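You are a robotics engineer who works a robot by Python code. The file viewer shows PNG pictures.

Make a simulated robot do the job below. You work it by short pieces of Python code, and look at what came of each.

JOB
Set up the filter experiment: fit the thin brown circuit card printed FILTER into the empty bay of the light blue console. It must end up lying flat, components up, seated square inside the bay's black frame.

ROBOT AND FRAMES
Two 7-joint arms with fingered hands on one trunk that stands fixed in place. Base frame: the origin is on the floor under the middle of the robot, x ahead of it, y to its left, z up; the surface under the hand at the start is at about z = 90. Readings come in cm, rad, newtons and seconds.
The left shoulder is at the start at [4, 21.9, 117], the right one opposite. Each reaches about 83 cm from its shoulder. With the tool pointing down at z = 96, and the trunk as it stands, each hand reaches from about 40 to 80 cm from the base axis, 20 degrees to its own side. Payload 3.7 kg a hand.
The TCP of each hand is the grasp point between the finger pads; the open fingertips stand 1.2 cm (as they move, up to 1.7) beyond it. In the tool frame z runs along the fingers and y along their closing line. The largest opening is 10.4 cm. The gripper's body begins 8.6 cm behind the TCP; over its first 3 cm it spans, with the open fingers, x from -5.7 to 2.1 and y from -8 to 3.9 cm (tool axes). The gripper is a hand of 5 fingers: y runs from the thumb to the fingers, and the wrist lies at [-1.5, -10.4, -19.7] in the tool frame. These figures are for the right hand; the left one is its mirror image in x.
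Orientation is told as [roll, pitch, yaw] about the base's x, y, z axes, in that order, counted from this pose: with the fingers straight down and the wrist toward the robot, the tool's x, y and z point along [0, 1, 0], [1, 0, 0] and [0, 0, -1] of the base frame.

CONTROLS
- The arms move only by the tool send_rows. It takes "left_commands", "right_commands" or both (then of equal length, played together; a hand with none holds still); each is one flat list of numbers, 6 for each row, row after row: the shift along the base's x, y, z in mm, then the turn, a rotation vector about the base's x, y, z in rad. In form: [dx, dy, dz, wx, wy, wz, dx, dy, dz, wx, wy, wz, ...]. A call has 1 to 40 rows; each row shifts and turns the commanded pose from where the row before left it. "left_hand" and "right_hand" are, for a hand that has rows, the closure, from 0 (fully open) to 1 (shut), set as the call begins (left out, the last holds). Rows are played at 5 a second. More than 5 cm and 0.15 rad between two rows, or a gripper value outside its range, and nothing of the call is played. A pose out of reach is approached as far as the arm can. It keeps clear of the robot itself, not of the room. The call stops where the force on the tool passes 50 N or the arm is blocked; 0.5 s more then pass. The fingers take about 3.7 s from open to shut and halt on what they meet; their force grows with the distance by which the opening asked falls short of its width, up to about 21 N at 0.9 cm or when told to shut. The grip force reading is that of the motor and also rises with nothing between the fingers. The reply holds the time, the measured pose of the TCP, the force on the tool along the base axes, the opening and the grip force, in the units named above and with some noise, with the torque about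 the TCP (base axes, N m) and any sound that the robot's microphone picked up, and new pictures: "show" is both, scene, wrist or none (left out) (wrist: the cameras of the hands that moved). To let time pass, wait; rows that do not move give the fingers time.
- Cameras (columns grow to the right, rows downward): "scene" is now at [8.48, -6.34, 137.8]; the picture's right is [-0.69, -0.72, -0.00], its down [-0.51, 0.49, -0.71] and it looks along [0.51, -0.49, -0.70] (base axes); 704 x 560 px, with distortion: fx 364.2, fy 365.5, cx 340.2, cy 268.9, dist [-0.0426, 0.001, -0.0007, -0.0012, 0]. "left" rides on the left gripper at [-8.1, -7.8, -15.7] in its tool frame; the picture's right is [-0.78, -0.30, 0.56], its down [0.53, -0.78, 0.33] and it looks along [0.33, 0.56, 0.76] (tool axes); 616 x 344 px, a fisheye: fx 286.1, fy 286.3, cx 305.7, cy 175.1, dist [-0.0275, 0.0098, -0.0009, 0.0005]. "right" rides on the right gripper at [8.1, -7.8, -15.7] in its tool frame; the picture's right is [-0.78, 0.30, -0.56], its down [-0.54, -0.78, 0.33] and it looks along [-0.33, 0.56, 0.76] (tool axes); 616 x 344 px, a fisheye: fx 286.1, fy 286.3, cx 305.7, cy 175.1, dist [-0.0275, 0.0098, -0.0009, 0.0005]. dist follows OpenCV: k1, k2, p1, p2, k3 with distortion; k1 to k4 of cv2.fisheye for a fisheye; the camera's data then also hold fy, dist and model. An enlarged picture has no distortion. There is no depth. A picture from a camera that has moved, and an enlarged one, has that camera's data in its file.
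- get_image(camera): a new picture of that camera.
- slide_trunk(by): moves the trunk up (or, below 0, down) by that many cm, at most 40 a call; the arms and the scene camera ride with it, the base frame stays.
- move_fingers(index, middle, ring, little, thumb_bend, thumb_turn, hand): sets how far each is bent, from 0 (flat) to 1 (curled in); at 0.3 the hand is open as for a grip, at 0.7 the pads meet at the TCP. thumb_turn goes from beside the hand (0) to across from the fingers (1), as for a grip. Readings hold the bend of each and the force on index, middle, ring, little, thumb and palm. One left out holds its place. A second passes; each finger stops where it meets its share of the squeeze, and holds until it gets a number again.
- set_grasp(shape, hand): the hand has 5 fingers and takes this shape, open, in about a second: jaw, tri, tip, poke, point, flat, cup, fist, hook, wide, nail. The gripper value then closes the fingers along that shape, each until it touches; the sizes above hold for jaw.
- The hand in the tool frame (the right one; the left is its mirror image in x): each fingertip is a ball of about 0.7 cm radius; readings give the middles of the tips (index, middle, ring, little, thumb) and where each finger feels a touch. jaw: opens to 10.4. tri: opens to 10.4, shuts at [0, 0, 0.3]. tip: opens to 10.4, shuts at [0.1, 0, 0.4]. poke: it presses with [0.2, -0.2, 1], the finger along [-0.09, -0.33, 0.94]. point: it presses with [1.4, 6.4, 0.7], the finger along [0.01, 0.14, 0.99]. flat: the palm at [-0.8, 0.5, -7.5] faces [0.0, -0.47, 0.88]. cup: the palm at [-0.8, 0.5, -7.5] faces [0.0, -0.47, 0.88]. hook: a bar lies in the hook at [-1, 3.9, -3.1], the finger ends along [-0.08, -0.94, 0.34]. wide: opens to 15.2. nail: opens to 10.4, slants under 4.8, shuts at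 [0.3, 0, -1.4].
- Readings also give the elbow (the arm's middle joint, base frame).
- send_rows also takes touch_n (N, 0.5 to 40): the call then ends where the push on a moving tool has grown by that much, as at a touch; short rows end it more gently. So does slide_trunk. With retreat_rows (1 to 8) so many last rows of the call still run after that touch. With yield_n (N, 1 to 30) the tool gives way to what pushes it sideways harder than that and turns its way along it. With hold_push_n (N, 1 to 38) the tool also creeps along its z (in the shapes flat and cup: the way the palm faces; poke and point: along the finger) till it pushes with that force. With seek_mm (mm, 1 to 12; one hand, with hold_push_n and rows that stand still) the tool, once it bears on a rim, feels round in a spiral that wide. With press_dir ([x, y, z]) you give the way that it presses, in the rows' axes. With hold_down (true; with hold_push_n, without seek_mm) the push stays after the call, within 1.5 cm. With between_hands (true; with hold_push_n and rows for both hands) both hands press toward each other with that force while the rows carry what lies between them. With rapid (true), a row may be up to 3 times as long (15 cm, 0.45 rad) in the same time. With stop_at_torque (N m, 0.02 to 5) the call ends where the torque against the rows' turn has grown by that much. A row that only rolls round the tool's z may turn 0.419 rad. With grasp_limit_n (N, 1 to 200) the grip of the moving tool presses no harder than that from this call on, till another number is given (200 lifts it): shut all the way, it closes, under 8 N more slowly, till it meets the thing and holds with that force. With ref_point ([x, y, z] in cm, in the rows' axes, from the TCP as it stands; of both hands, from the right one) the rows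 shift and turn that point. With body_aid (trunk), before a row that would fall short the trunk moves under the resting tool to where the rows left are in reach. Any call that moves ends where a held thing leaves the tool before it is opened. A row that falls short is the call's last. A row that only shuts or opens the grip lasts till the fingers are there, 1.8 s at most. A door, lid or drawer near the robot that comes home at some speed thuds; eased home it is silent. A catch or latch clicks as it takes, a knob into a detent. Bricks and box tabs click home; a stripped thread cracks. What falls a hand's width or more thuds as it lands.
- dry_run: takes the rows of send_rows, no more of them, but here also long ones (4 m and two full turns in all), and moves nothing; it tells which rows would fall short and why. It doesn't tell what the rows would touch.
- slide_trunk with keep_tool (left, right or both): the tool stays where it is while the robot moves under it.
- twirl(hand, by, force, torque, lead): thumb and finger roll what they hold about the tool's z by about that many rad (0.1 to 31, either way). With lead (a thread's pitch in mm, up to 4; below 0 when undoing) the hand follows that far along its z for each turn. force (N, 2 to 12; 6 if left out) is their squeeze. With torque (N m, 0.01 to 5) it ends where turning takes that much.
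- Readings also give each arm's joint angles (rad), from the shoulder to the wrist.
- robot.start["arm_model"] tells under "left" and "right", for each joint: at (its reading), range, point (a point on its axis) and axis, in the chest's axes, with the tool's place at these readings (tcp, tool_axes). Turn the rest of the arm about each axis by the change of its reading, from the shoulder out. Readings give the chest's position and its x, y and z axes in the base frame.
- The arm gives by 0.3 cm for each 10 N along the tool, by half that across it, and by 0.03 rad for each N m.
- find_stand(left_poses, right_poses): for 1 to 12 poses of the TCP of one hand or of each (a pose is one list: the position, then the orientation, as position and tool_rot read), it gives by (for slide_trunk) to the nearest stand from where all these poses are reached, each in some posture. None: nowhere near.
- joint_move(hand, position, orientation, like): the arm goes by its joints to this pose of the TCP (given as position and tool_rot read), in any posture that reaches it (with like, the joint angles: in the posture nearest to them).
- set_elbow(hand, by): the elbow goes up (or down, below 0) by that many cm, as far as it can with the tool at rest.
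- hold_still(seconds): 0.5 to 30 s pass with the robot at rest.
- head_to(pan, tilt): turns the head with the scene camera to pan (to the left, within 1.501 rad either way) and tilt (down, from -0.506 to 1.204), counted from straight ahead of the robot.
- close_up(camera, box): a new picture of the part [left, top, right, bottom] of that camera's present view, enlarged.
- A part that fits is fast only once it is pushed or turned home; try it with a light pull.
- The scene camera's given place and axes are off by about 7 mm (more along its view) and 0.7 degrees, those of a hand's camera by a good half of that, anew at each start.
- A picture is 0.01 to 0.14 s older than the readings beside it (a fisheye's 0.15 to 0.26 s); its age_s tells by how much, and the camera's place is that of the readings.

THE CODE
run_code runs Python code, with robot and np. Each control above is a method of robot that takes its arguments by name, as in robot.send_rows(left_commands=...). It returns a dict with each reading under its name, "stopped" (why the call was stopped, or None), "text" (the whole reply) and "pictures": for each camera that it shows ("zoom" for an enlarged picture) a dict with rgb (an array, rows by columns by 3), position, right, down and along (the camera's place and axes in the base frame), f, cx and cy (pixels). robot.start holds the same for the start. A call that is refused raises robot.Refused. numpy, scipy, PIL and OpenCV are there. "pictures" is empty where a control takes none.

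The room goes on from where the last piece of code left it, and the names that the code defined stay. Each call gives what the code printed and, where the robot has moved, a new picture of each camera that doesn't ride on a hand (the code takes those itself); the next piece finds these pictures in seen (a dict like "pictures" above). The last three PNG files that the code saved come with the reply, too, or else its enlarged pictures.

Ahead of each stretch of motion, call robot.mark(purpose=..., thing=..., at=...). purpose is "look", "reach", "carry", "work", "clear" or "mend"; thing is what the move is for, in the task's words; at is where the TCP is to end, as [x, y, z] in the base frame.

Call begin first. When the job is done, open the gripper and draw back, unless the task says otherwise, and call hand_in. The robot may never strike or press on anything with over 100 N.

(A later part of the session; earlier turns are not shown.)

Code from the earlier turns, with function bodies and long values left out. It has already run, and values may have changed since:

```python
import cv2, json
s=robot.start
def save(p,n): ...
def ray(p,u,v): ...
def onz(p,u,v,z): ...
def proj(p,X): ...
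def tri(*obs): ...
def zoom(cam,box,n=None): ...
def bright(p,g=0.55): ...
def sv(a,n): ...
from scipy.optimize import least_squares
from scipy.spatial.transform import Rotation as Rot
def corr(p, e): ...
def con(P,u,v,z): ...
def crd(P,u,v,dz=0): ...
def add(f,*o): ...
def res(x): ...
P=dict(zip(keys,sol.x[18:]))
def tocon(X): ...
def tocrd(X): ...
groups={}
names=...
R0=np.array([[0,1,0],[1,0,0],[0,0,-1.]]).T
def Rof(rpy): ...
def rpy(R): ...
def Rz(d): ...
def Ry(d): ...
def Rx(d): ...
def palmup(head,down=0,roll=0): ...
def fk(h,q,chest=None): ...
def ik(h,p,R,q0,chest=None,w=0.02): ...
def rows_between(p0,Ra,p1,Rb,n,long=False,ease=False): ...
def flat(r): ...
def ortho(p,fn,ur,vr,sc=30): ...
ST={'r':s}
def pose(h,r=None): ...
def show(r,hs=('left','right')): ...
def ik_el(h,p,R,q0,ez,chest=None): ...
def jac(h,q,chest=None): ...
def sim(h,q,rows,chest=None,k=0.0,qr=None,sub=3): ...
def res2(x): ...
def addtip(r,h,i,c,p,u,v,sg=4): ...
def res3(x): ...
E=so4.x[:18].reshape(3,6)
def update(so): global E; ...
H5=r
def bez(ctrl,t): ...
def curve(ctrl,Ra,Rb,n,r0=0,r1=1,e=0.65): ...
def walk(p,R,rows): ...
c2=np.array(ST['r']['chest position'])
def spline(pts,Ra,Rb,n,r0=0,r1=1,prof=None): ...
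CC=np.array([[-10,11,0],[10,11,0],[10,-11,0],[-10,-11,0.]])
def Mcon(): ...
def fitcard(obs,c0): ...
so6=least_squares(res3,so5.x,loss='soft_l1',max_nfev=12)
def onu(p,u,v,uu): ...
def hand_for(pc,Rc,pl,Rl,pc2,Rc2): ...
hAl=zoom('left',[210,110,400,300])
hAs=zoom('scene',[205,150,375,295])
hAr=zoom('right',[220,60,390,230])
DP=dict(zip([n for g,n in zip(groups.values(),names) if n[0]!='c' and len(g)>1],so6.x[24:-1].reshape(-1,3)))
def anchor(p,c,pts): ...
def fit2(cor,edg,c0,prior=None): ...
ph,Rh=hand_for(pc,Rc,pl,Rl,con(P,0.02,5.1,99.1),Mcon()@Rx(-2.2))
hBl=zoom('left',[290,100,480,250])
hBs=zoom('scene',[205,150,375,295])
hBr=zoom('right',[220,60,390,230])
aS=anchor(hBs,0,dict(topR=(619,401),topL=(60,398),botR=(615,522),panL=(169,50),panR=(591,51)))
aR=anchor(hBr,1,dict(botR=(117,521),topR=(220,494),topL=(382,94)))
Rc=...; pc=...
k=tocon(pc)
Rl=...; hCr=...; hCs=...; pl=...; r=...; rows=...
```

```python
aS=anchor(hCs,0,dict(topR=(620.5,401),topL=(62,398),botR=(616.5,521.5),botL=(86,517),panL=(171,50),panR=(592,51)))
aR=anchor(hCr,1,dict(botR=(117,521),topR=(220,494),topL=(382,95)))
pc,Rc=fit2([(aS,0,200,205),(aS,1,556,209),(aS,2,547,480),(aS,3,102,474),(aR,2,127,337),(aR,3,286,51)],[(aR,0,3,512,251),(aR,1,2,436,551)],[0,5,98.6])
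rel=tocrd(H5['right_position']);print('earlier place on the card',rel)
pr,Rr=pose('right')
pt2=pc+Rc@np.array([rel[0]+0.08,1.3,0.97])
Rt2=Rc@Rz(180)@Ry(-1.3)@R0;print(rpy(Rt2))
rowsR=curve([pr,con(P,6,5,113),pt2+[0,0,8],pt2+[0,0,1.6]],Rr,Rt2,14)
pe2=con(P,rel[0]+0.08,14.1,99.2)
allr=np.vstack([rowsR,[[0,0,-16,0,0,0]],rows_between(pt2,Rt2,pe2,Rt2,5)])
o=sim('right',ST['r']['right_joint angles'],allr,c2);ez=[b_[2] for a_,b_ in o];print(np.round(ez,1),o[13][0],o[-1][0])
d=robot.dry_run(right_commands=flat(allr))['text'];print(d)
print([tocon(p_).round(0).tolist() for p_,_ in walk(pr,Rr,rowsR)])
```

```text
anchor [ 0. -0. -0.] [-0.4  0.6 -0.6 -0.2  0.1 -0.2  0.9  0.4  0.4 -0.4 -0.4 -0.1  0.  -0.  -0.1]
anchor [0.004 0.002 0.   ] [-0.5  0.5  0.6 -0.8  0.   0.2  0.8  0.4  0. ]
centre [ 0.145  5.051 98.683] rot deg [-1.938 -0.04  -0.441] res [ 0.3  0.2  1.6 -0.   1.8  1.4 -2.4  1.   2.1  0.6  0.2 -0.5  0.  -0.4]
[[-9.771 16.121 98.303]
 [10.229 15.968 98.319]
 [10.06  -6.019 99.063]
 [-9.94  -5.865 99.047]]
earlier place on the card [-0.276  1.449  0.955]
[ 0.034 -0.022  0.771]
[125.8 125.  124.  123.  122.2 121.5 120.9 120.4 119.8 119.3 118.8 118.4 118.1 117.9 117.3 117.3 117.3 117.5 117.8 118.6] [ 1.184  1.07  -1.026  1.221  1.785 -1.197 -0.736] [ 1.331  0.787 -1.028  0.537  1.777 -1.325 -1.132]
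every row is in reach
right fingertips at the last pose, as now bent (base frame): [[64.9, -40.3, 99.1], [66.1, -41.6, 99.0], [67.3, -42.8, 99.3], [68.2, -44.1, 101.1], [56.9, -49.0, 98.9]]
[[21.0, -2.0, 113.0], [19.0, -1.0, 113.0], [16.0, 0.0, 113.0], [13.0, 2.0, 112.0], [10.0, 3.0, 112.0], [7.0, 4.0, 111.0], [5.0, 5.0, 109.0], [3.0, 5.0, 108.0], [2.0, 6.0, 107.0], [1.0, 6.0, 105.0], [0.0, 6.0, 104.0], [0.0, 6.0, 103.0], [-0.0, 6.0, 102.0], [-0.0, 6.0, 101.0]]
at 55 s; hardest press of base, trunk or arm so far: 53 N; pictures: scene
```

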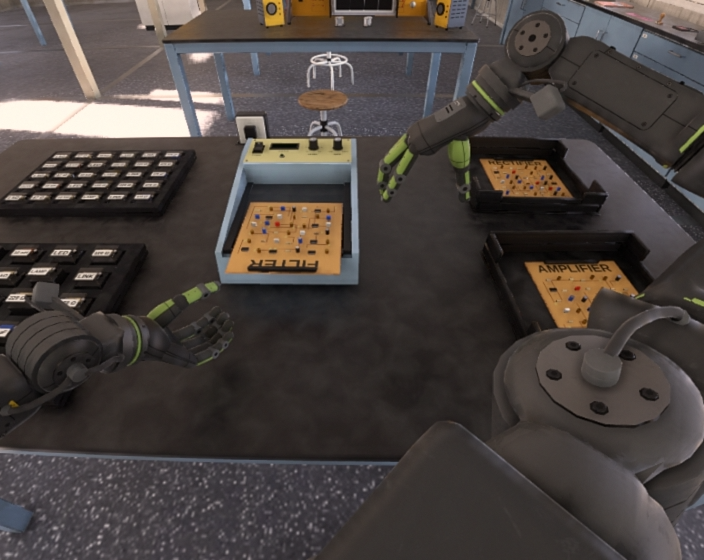

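```python
robot.mark(purpose='reach',thing='FILTER circuit card',at=flat(pt2))
r=robot.send_rows(right_commands=flat(rowsR));show(r,['right'])
if r['stopped'] is None:
    pn,Rn=pose('right');e=(pt2-pn)*10;print(e)
    rows=[[e[0]/2,e[1]/2,-5,0,0,0]]*2+[[0,0,-2,0,0,0]]*7
    r=robot.send_rows(right_commands=flat(rows),touch_n=2.5);show(r,['right'])
H12=r
hDs=zoom('scene',[205,150,375,295])
hDr=robot.get_image(camera='right')['pictures']['right']
hDl=zoom('left',[320,150,500,300])
sv(bright(hDs,.6),'a.png');sv(cv2.resize(bright(hDr,.6),None,fx=2,fy=2,interpolation=cv2.INTER_CUBIC),'b.png');sv(bright(hDl,.6)[::-1,::-1],'c.png')
```

```text
t 58.7 stopped None
right {'position': [55.64, -39.59, 101.28], 'tool_rot': [0.024, -0.022, 0.777], 'force': [0.5, -0.4, 0.7], 'ft_torque': [0.0, -0.01, 0.03], 'gripper_width': 10.38, 'grip_force': 0.0, 'shape': 'jaw', 'bend': [0.3, 0.3, 0.3, 0.3, 0.3, 0.97], 'finger forces': [0.0, 0.0, 0.0, 0.0, 0.0, 0.0], 'fingertips': [[0.64, 5.87, 0.3], [-1.09, 5.93, 0.41], [-2.81, 5.9, -0.03], [-4.29, 5.7, -1.93], [-0.02, -5.91, 0.2]], 'joint angles': [1.173, 1.07, -1.009, 1.225, 1.775, -1.204, -0.738], 'elbow': [19.82, -49.22, 117.6]}
{"right joints allow a turn about the tool's z of": [3.316, -0.873], 'trunk travel left (down, up)': [-46.9, 0.3], 'chest position': [0.45, -0.26, 123.27], 'head pan, tilt': [-0.766, 0.778], 'hardest press of base, trunk or arm so far': '53 N', 'stops so far': 1}
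[ -0.117   0.93  -16.717]
t 60.7 stopped stopped in row 7 (right hand): the force on the tool changed by as much as was asked; the commanded pose now lies on the row's line, as far along as the tool got
right {'position': [55.64, -39.46, 99.75], 'tool_rot': [0.024, -0.022, 0.777], 'force': [0.4, 2.3, 1.5], 'ft_torque': [0.02, 0.04, -0.01], 'gripper_width': 10.33, 'grip_force': 0.0, 'shape': 'jaw', 'bend': [0.3, 0.3, 0.3, 0.3, 0.29, 0.97], 'finger forces': [1.6, 0.0, 0.0, 0.0, 0.5, 0.0], 'fingertips': [[0.64, 5.87, 0.3], [-1.09, 5.93, 0.41], [-2.81, 5.9, -0.03], [-4.29, 5.7, -1.93], [0.0, -5.98, 0.19]], 'touch': [[0.58, 5.16, 0.04], None, None, None, [0.05, -6.03, 0.89]], 'joint angles': [1.138, 1.066, -1.005, 1.223, 1.775, -1.173, -0.752], 'elbow': [19.67, -48.93, 117.22]}
{"right joints allow a turn about the tool's z of": [3.316, -0.873], 'trunk travel left (down, up)': [-46.9, 0.2], 'chest position': [0.45, -0.23, 123.27], 'head pan, tilt': [-0.766, 0.778], 'hardest press of base, trunk or arm so far': '53 N', 'stops so far': 1, 'stopped in row 7 (right hand)': "the force on the tool changed by as much as was asked; the commanded pose now lies on the row's line, as far along as the tool got"}
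at 61 s; hardest press of base, trunk or arm so far: 53 N; pictures: scene, a.png, b.png, c.png
```

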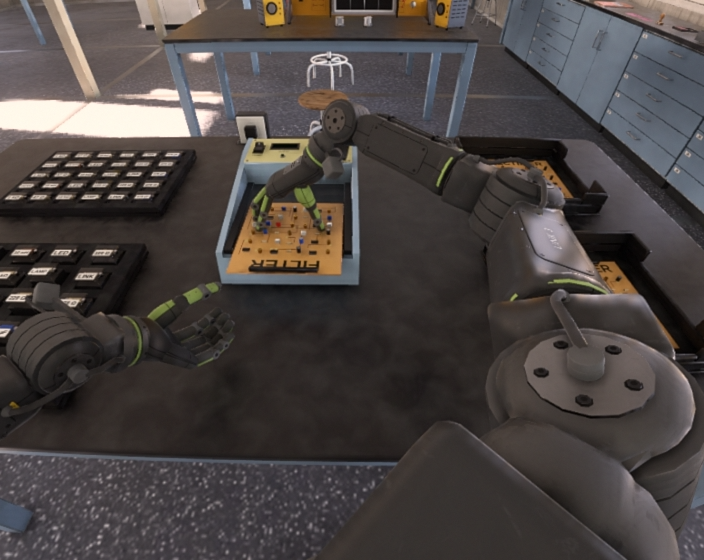

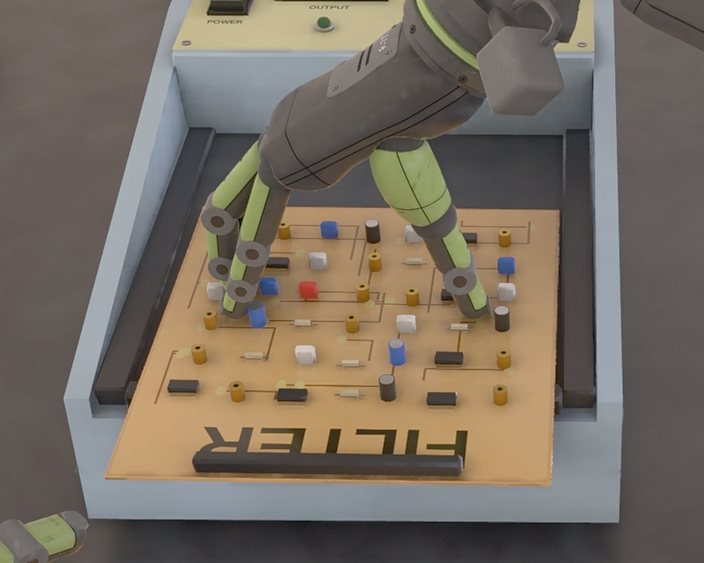

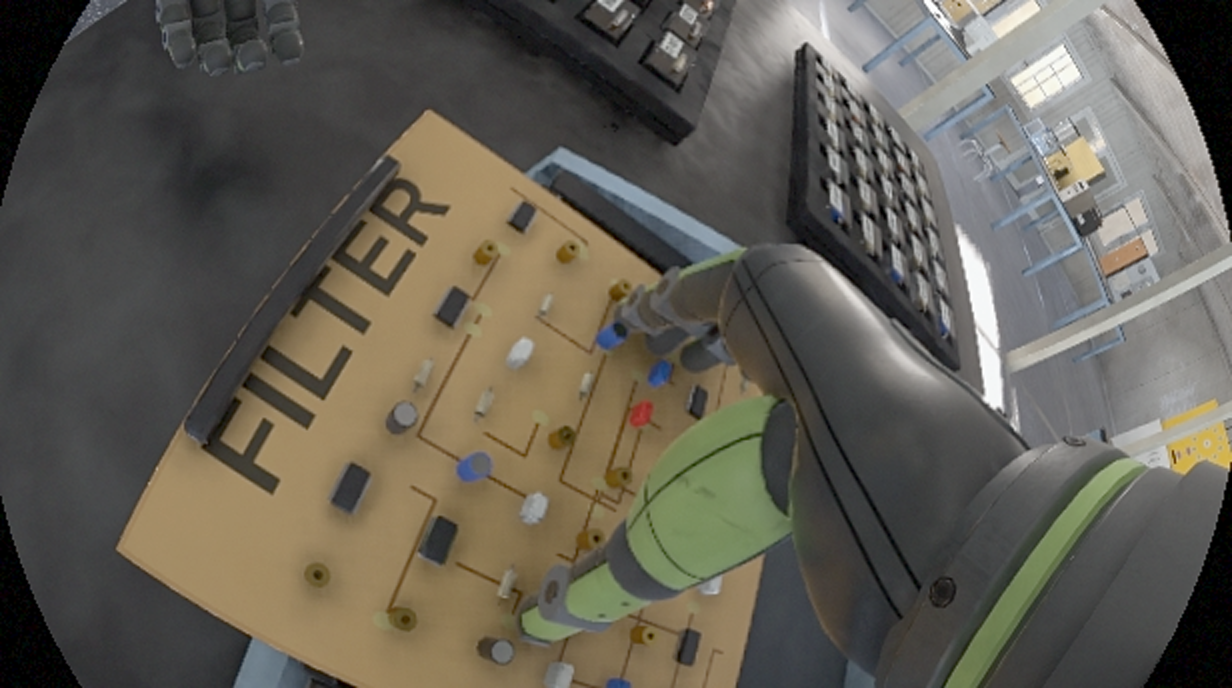

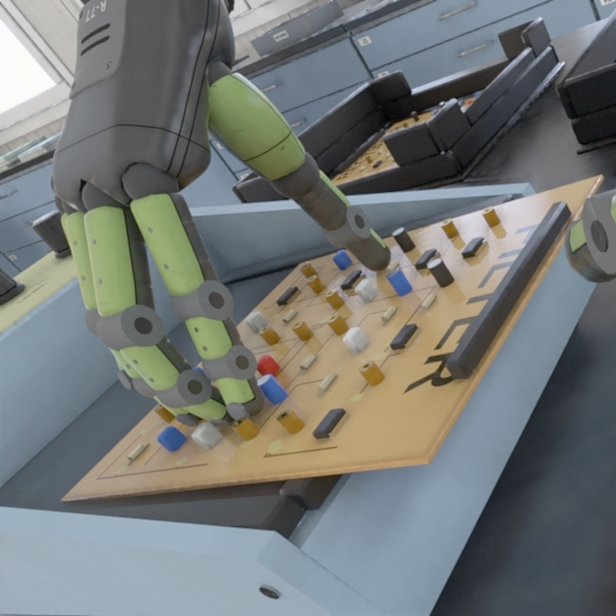

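```python
pn,Rn=pose('right');M=Mcon()
robot.mark(purpose='work',thing='FILTER circuit card, slid into the bay',at=flat(pn+M@[-0.25,7.7,-0.5]))
d0=M@[-0.5,0,-0.6]
rows=np.vstack([[list(d0)+[0,0,0]]*2,rows_between(pn,Rn,pn+M@[-0.17,5.8,-0.15],Rz(0.55)@Rn,10,ease=True)])
r=robot.send_rows(right_commands=flat(rows),hold_push_n=4);show(r,['right']);H13=r
print(tocon(r['right_position'])-tocon(pn))
hEs=zoom('scene',[205,150,375,295])
hEr=robot.get_image(camera='right')['pictures']['right']
hEl=zoom('left',[320,150,500,300])
sv(bright(hEs,.6),'a.png');sv(cv2.resize(bright(hEr,.6),None,fx=2,fy=2,interpolation=cv2.INTER_CUBIC),'b.png');sv(bright(hEl,.6)[::-1,::-1],'c.png')
```

```text
t 63.6 stopped None
right {'position': [59.89, -43.42, 99.49], 'tool_rot': [0.03, -0.023, 0.785], 'force': [-1.1, -0.4, 4.0], 'ft_torque': [0.1, -0.12, -0.04], 'gripper_width': 9.38, 'grip_force': 0.0, 'shape': 'jaw', 'bend': [0.31, 0.29, 0.3, 0.3, 0.38, 0.96], 'finger forces': [0.0, 3.1, 0.0, 0.0, 1.6, 0.0], 'fingertips': [[0.6, 5.73, 0.27], [-1.1, 6.08, 0.41], [-2.81, 5.9, -0.03], [-4.29, 5.7, -1.93], [0.0, -5.73, 0.11]], 'touch': [None, [-1.06, 6.3, 1.13], None, None, [-0.43, -5.7, 0.5]], 'joint angles': [1.257, 0.878, -0.988, 0.771, 1.763, -1.299, -1.012], 'elbow': [24.94, -45.17, 117.78]}
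{"right joints allow a turn about the tool's z of": [2.793, -0.175], 'trunk travel left (down, up)': [-46.9, 0.2], 'chest position': [0.4, -0.21, 123.27], 'head pan, tilt': [-0.766, 0.778], 'hardest press of base, trunk or arm so far': '53 N', 'stops so far': 1}
[-0.239  5.804 -0.26 ]
at 66 s; hardest press of base, trunk or arm so far: 53 N; pictures: scene, a.png, b.png, c.png
```

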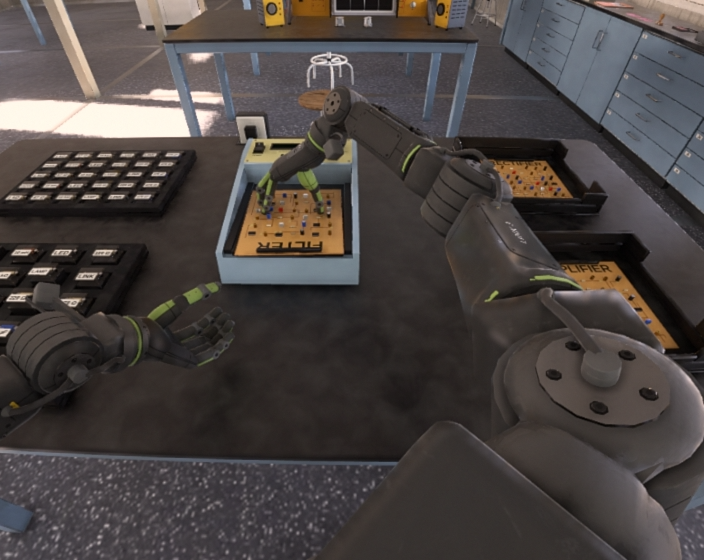

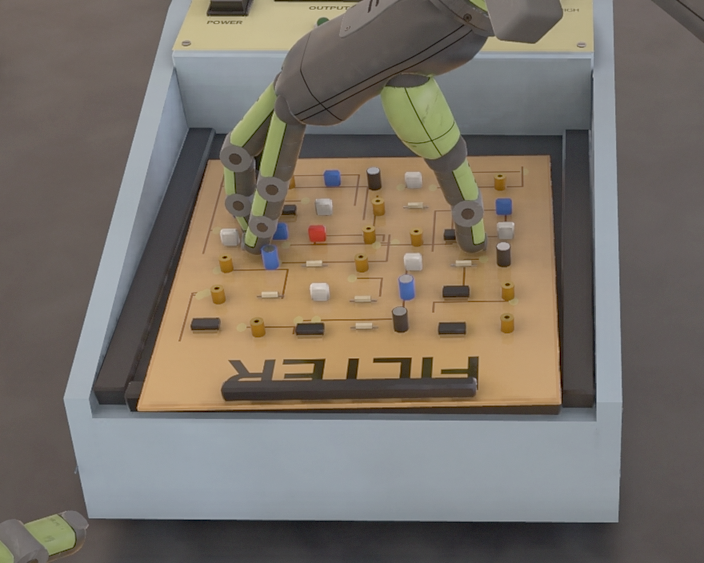

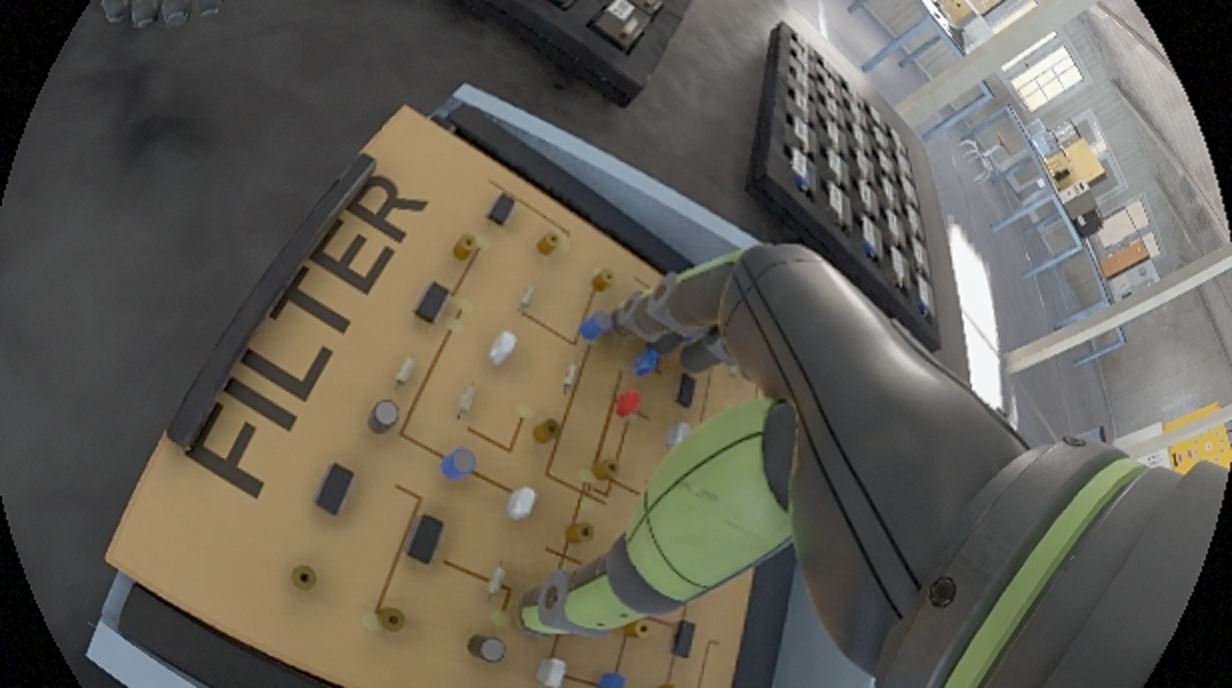

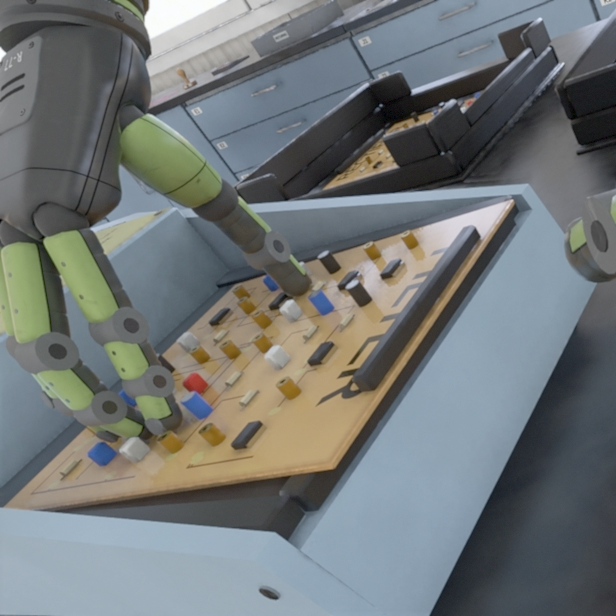

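```python
aS=anchor(hEs,0,dict(topR=(623,402),topL=(64.5,398.5),botR=(619,522),botL=(89,517.5),panL=(173,51),panR=(594,52)))
pc,Rc=fit2([(aS,0,209,160),(aS,1,550,155),(aS,2,561,402),(aS,3,137,407)],[],[0,10,98.6])
```

```text
anchor [-0. -0.  0.] [-0.4  0.4 -0.3  0.  -0.  -0.1  0.5  0.5  0.6 -0.6 -0.5 -0.2 -0.  -0.1  0.1]
centre [ 0.03  10.387 98.41 ] rot deg [-1.286  0.068  2.048] res [-0.2 -0.5  0.4  0.6 -0.2 -0.5  0.1  0.5]
[[-10.357  21.02   98.179]
 [  9.63   21.735  98.147]
 [ 10.417  -0.246  98.64 ]
 [ -9.57   -0.96   98.672]]
at 66 s; hardest press of base, trunk or arm so far: 53 N; pictures: none, as the robot has not moved
```

```python
pn,Rn=pose('right')
rows=np.vstack([rows_between(pn,Rn,pn+M@[0.04,1.3,0],Rz(-2.6)@Rn,5),rows_between(pn,Rn,pn+M@[0,1.25,-0.1],Rot.from_rotvec(M[:,0]*0.02).as_matrix()@Rn,5),np.zeros((2,6))])
r=robot.send_rows(right_commands=flat(rows),hold_push_n=4);show(r,['right']);H14=r
print(tocon(r['right_position'])-tocon(pn))
hFs=zoom('scene',[205,150,375,295])
hFr=robot.get_image(camera='right')['pictures']['right']
hFl=zoom('left',[320,150,500,300])
sv(bright(hFs,.6),'a.png');sv(cv2.resize(bright(hFr,.6),None,fx=2,fy=2,interpolation=cv2.INTER_CUBIC),'b.png');sv(bright(hFl,.6)[::-1,::-1],'c.png')
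```

```text
t 70.2 stopped None
right {'position': [61.66, -45.13, 99.68], 'tool_rot': [0.015, -0.021, 0.737], 'force': [-1.4, 0.5, 3.4], 'mean force': [-2.13, 0.79, 3.72], 'ft_torque': [-0.04, 0.05, -0.11], 'gripper_width': 9.25, 'grip_force': 0.0, 'shape': 'jaw', 'bend': [0.31, 0.3, 0.3, 0.3, 0.38, 0.97], 'finger forces': [0.2, 1.3, 0.0, 0.1, 3.5, 0.0], 'fingertips': [[0.6, 5.73, 0.27], [-1.08, 5.86, 0.39], [-2.8, 5.99, -0.03], [-4.29, 5.7, -1.93], [0.01, -5.57, 0.07]], 'touch': [None, [-0.82, 6.2, 1.16], None, None, [-0.05, -5.89, 0.68]], 'joint angles': [1.326, 0.787, -0.988, 0.546, 1.726, -1.309, -1.1], 'elbow': [26.81, -43.01, 118.54]}
{"right joints allow a turn about the tool's z of": [2.618, 0.0], 'trunk travel left (down, up)': [-46.9, 0.2], 'chest position': [0.36, -0.13, 123.04], 'head pan, tilt': [-0.766, 0.778], 'hardest press of base, trunk or arm so far': '53 N', 'stops so far': 1}
[-0.057  2.46   0.19 ]
at 72 s; hardest press of base, trunk or arm so far: 53 N; pictures: scene, a.png, b.png, c.png
```

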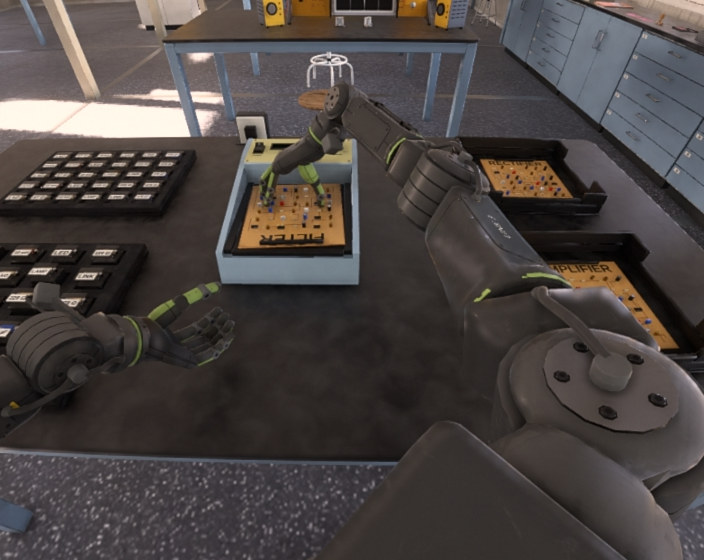

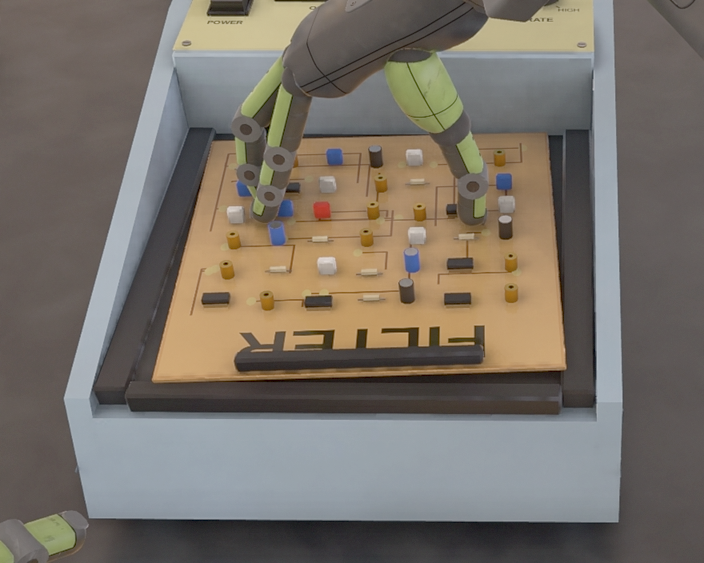

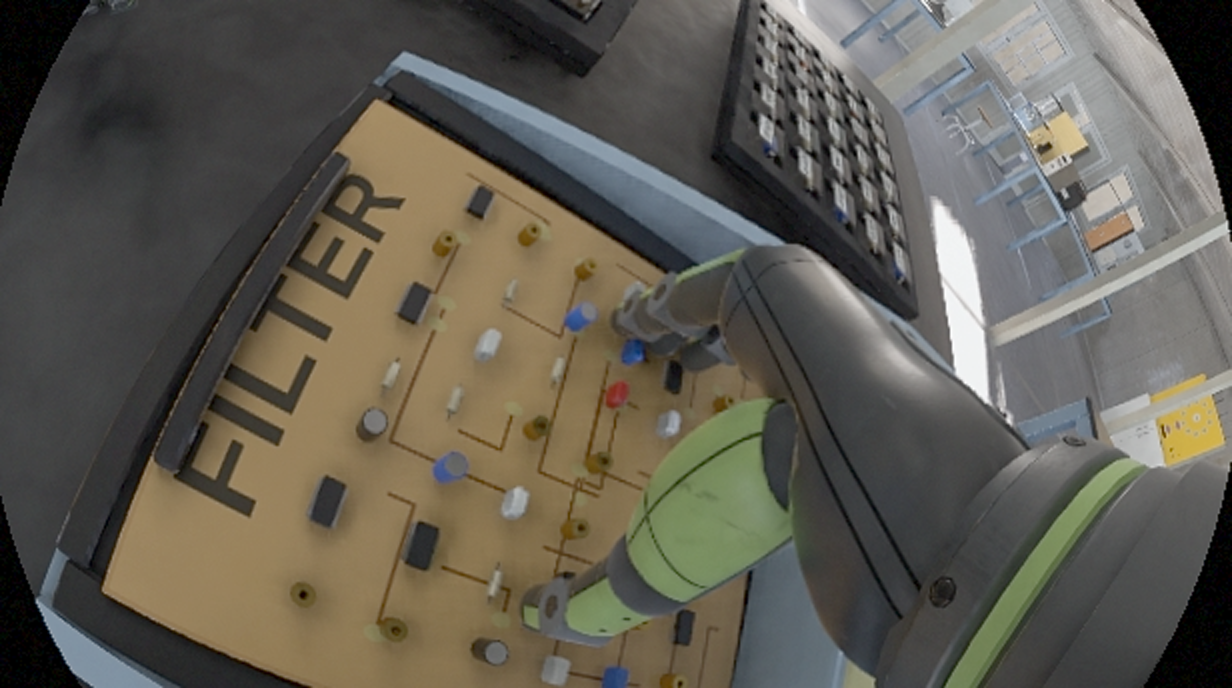

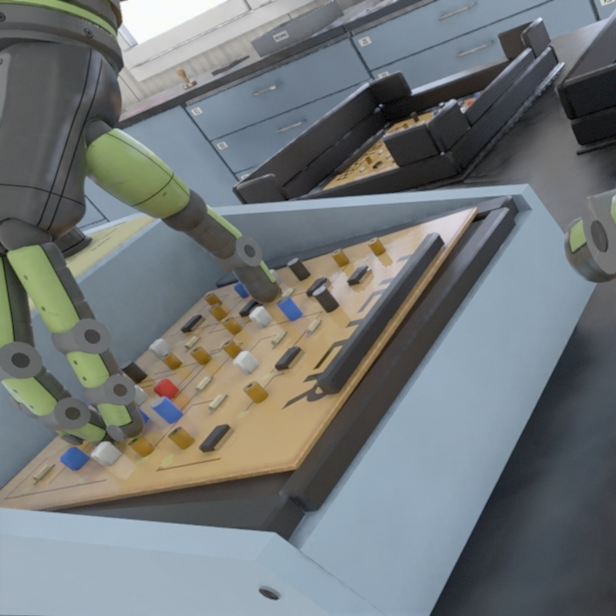

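```python
aS=anchor(hFs,0,dict(topR=(623,402),topL=(64.5,398.5),botR=(619,522),botL=(89,517.5),panL=(173,51),panR=(594,52)))
pc,Rc=fit2([(aS,0,213,141),(aS,1,548,134),(aS,2,566,367),(aS,3,153,377)],[],[0,12,98.6])
pn,Rn=pose('right')
for t,tc in zip(ST['r']['right_fingertips'],ST['r']['right_touch']):
    print(Rc.T@(pn+Rn@np.array(t)-pc), None if tc is None else (Rc.T@(pn+Rn@np.array(tc)-pc),tocon(pn+Rn@np.array(tc))))
a=zoom('right',[15,250,110,335]);b=zoom('right',[160,15,240,95]);c=zoom('right',[235,260,325,344]);d=zoom('right',[280,120,380,210])
sv(np.vstack([np.hstack([bright(a,.5),bright(b,.5)]),np.hstack([bright(c,.6),bright(d,.6)])]),'a.png')
e=zoom('scene',[230,165,295,220]);f_=zoom('scene',[300,170,365,260])
sv(np.hstack([bright(e,.5),bright(f_,.5)]),'b.png')
g=zoom('left',[450,150,520,215]);sv(bright(g,.5)[::-1,::-1],'c.png')
```

```text
anchor [-0. -0.  0.] [-0.3  0.4 -0.3  0.  -0.  -0.   0.5  0.5  0.6 -0.6 -0.5 -0.2 -0.  -0.   0.1]
centre [ 0.065 12.803 98.298] rot deg [-1.46   0.157  3.146] res [ 0.2 -0.2 -0.2  0.1  0.1 -0.1 -0.1  0.2]
[[-10.524  23.235  98.053]
 [  9.446  24.331  97.984]
 [ 10.654   2.372  98.543]
 [ -9.316   1.275  98.612]]
[-6.106  1.774  1.266] None
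[-6.075  3.46   1.166] (array([-6.453,  3.244,  0.4  ]), array([-6.556, 15.698, 98.638]))
[-6.029  5.18   1.607] None
[-5.56   6.611  3.516] None
[5.2   1.266 1.246] (array([5.512, 1.302, 0.63 ]), array([ 5.499, 14.421, 98.876]))
at 79 s; hardest press of base, trunk or arm so far: 53 N; pictures: a.png, b.png, c.png
```

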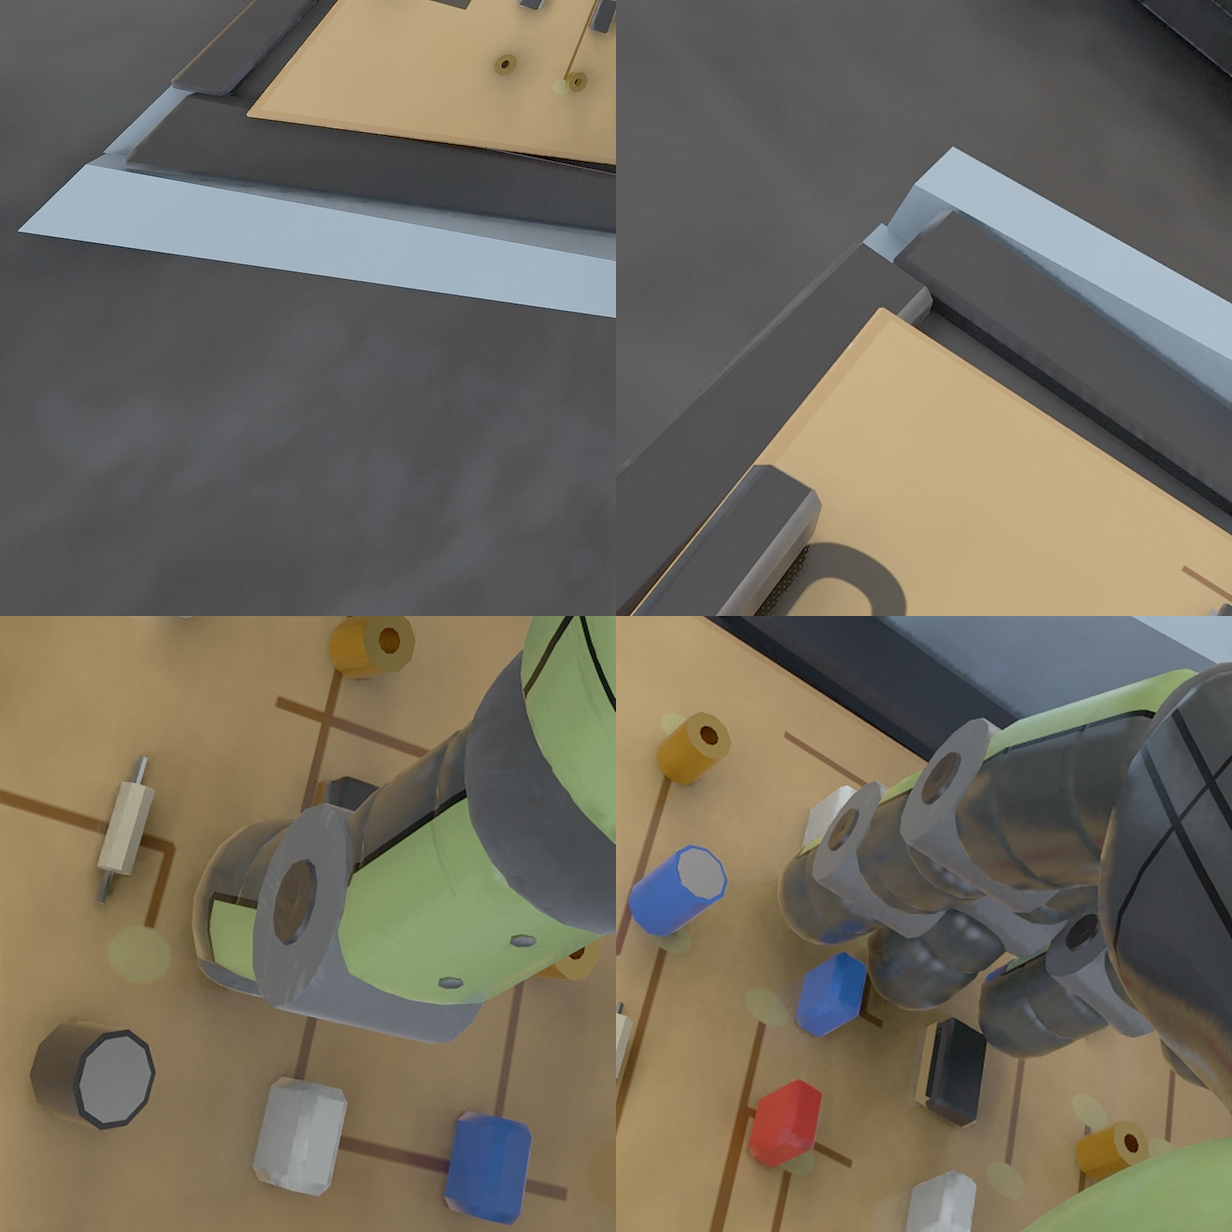

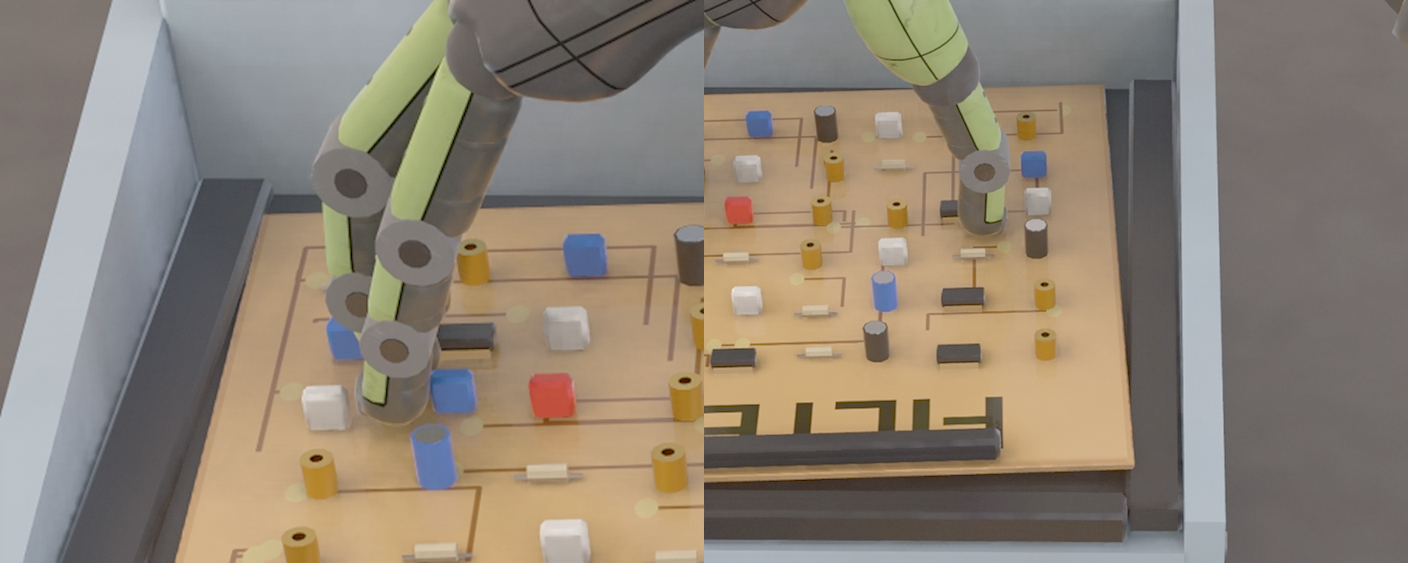

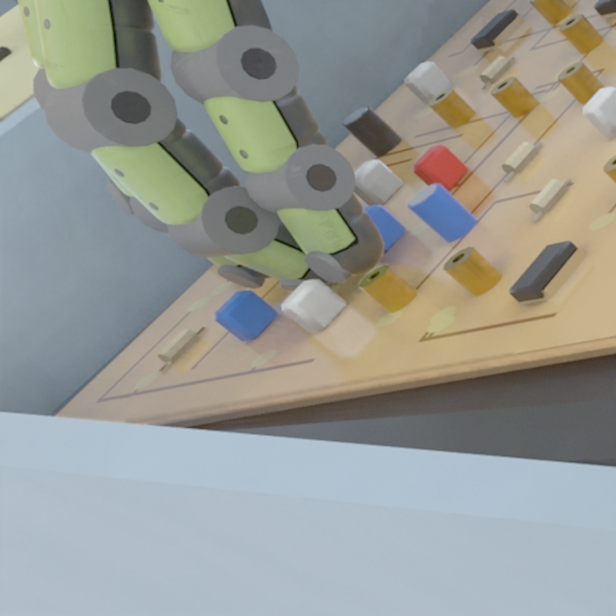

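```python
pn,Rn=pose('right')
Rt3=M@Rz(180)@Ry(-1.3)@R0
thumb=np.array([0,-5.91,0.2])
pth=con(P,-4.2,0.3,99.62)
p3=pth-Rt3@thumb;print(tocon(p3))
rowsR=curve([pn,pn+[0,0,7],p3+[0,0,6.5],p3],Rn,Rt3,13)
allr=np.vstack([rowsR,[list(M@[-10,17,-3])+[0,0,0]]])
o=sim('right',ST['r']['right_joint angles'],allr,c2);ez=[b_[2] for a_,b_ in o];print(np.round(ez,1))
d=robot.dry_run(right_commands=flat(allr))['text'];print(d)
T=np.array(s['right_fingertips']);cl=9
for p_,R__ in walk(pn,Rn,rowsR):
    for X in p_+T@R__.T:
        k=tocon(X)
        if -14.6<k[0]<-11: cl=min(cl,k[2]-.8-(98.4+.2*max(k[1],0)))
print('wall clearance',cl)
if d.startswith('every row') and min(ez)>111 and cl>1.2:
    robot.mark(purpose='mend',thing='FILTER circuit card, caught askew on the frame',at=flat(p3))
    r=robot.send_rows(right_commands=flat(rowsR));show(r,['right']);H15=r
    pn,Rn=pose('right');print('thumb',tocon(pn+Rn@np.array(r['right_fingertips'][4])))
    hGs=zoom('scene',[205,150,375,295])
    hGr=robot.get_image(camera='right')['pictures']['right']
    hGl=zoom('left',[350,180,460,290])
    sv(bright(hGs,.6),'a.png');sv(cv2.resize(bright(hGr,.6),None,fx=2,fy=2,interpolation=cv2.INTER_CUBIC),'b.png');sv(bright(hGl,.5)[::-1,::-1],'c.png')
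```

```text
[-10.104   0.3    99.954]
[118.9 119.1 119.3 119.3 119.1 118.9 118.6 118.3 117.9 117.4 117.  116.6 116.3 116.2]
every row is in reach
right fingertips at the last pose, as now bent (base frame): [[64.1, -24.2, 99.3], [65.3, -25.3, 99.2], [66.6, -26.4, 99.6], [67.4, -27.7, 101.5], [56.3, -32.5, 99.3]]
wall clearance 3.493691610752151
t 84.2 stopped None
right {'position': [58.42, -28.16, 99.76], 'tool_rot': [-0.004, -0.025, 0.78], 'force': [-0.5, 0.6, 0.0], 'ft_torque': [-0.02, 0.03, -0.02], 'gripper_width': 10.09, 'grip_force': 0.0, 'shape': 'jaw', 'bend': [0.32, 0.3, 0.3, 0.3, 0.3, 0.97], 'finger forces': [0.0, 0.0, 0.0, 0.0, 0.1, 0.0], 'fingertips': [[0.64, 5.75, 0.32], [-1.08, 5.86, 0.39], [-2.8, 5.99, -0.03], [-4.29, 5.7, -1.93], [0.06, -5.93, 0.16]], 'joint angles': [1.175, 0.908, -1.061, 1.374, 1.564, -1.087, -0.445], 'elbow': [23.65, -46.17, 115.95]}
{"right joints allow a turn about the tool's z of": [3.142, -1.047], 'trunk travel left (down, up)': [-46.9, 0.2], 'chest position': [0.31, -0.18, 123.06], 'head pan, tilt': [-0.766, 0.778], 'hardest press of base, trunk or arm so far': '53 N', 'stops so far': 1}
thumb [-4.073  0.227 99.452]
at 84 s; hardest press of base, trunk or arm so far: 53 N; pictures: scene, a.png, b.png, c.png
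```

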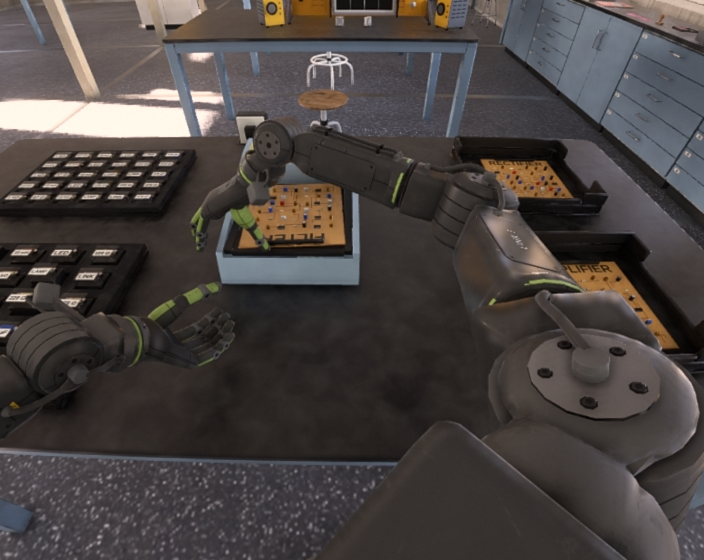

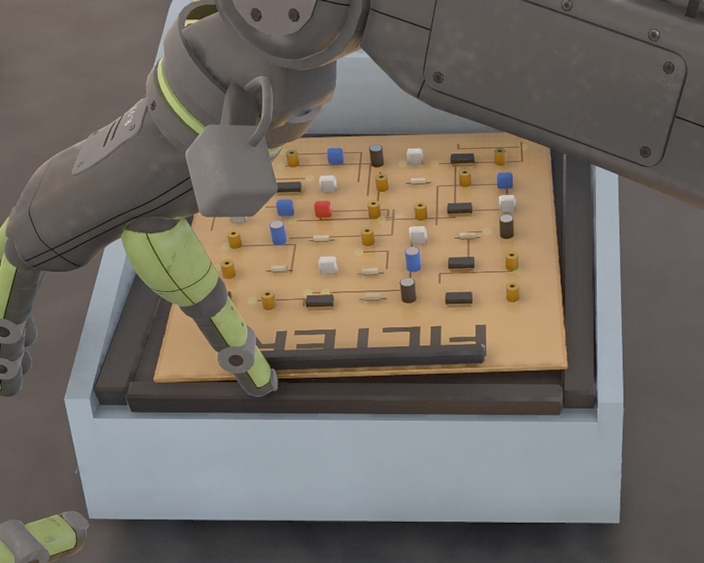

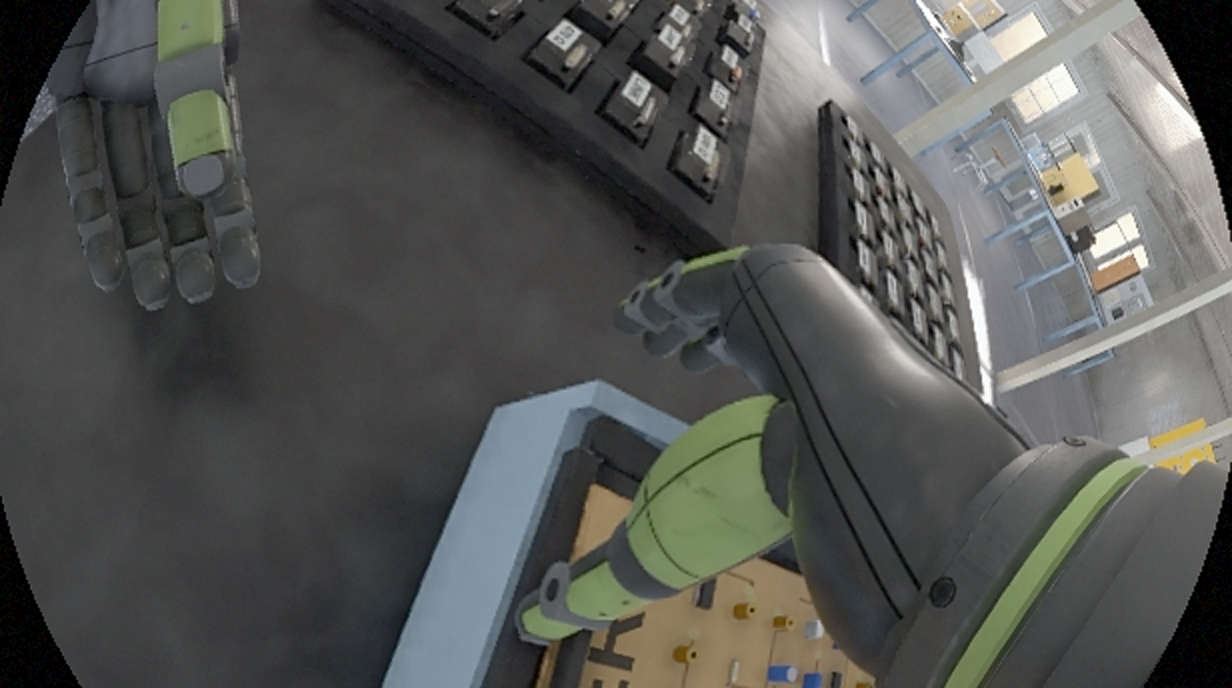

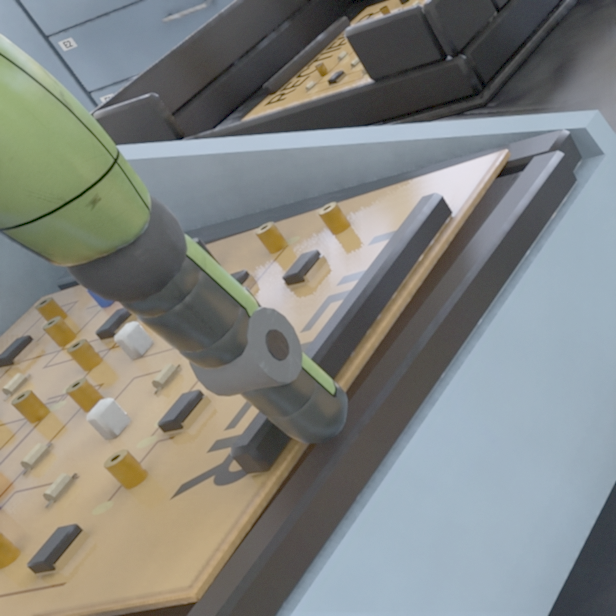

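```python
pn,Rn=pose('right')
rows=[list(M@[0,3,0])+[0,0,0]]*3+[list(M@[-1.8,1.35,-0.2])+[0,0,0]]*6+[[0]*6]*2
robot.mark(purpose='work',thing='FILTER circuit card, nudged square into the frame',at=flat(pn+np.sum(rows,0)[:3]/10))
r=robot.send_rows(right_commands=flat(rows),touch_n=5);show(r,['right']);H16=r
pn,Rn=pose('right');print('thumb',tocon(pn+Rn@np.array(r['right_fingertips'][4])))
hHs=zoom('scene',[205,150,375,295])
hHr=zoom('right',[220,180,380,344])
hHl=zoom('left',[350,170,470,290])
sv(bright(hHs,.6),'a.png');sv(bright(hHr,.5),'b.png');sv(bright(hHl,.5)[::-1,::-1],'c.png')
```

```text
t 86.9 stopped None
right {'position': [60.32, -28.67, 99.63], 'tool_rot': [-0.004, -0.025, 0.776], 'force': [-2.5, 0.0, 0.6], 'mean force': [-2.17, 1.08, 0.5], 'ft_torque': [-0.02, 0.04, -0.22], 'gripper_width': 9.63, 'grip_force': 0.0, 'shape': 'jaw', 'bend': [0.32, 0.3, 0.3, 0.3, 0.33, 0.97], 'finger forces': [0.1, 0.1, 0.1, 0.1, 3.0, 0.1], 'fingertips': [[0.64, 5.75, 0.32], [-1.08, 5.86, 0.39], [-2.8, 5.99, -0.03], [-4.29, 5.7, -1.93], [0.1, -6.11, 0.13]], 'touch': [None, None, None, None, [-0.51, -6.18, 0.21]], 'joint angles': [1.196, 0.85, -1.056, 1.258, 1.569, -1.103, -0.504], 'elbow': [25.29, -44.77, 116.03]}
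{"right joints allow a turn about the tool's z of": [2.967, -0.873], 'trunk travel left (down, up)': [-46.9, 0.2], 'chest position': [0.36, -0.16, 123.19], 'head pan, tilt': [-0.766, 0.778], 'hardest press of base, trunk or arm so far': '53 N', 'stops so far': 1}
thumb [-4.885  1.861 99.347]
at 87 s; hardest press of base, trunk or arm so far: 53 N; pictures: scene, a.png, b.png, c.png
```

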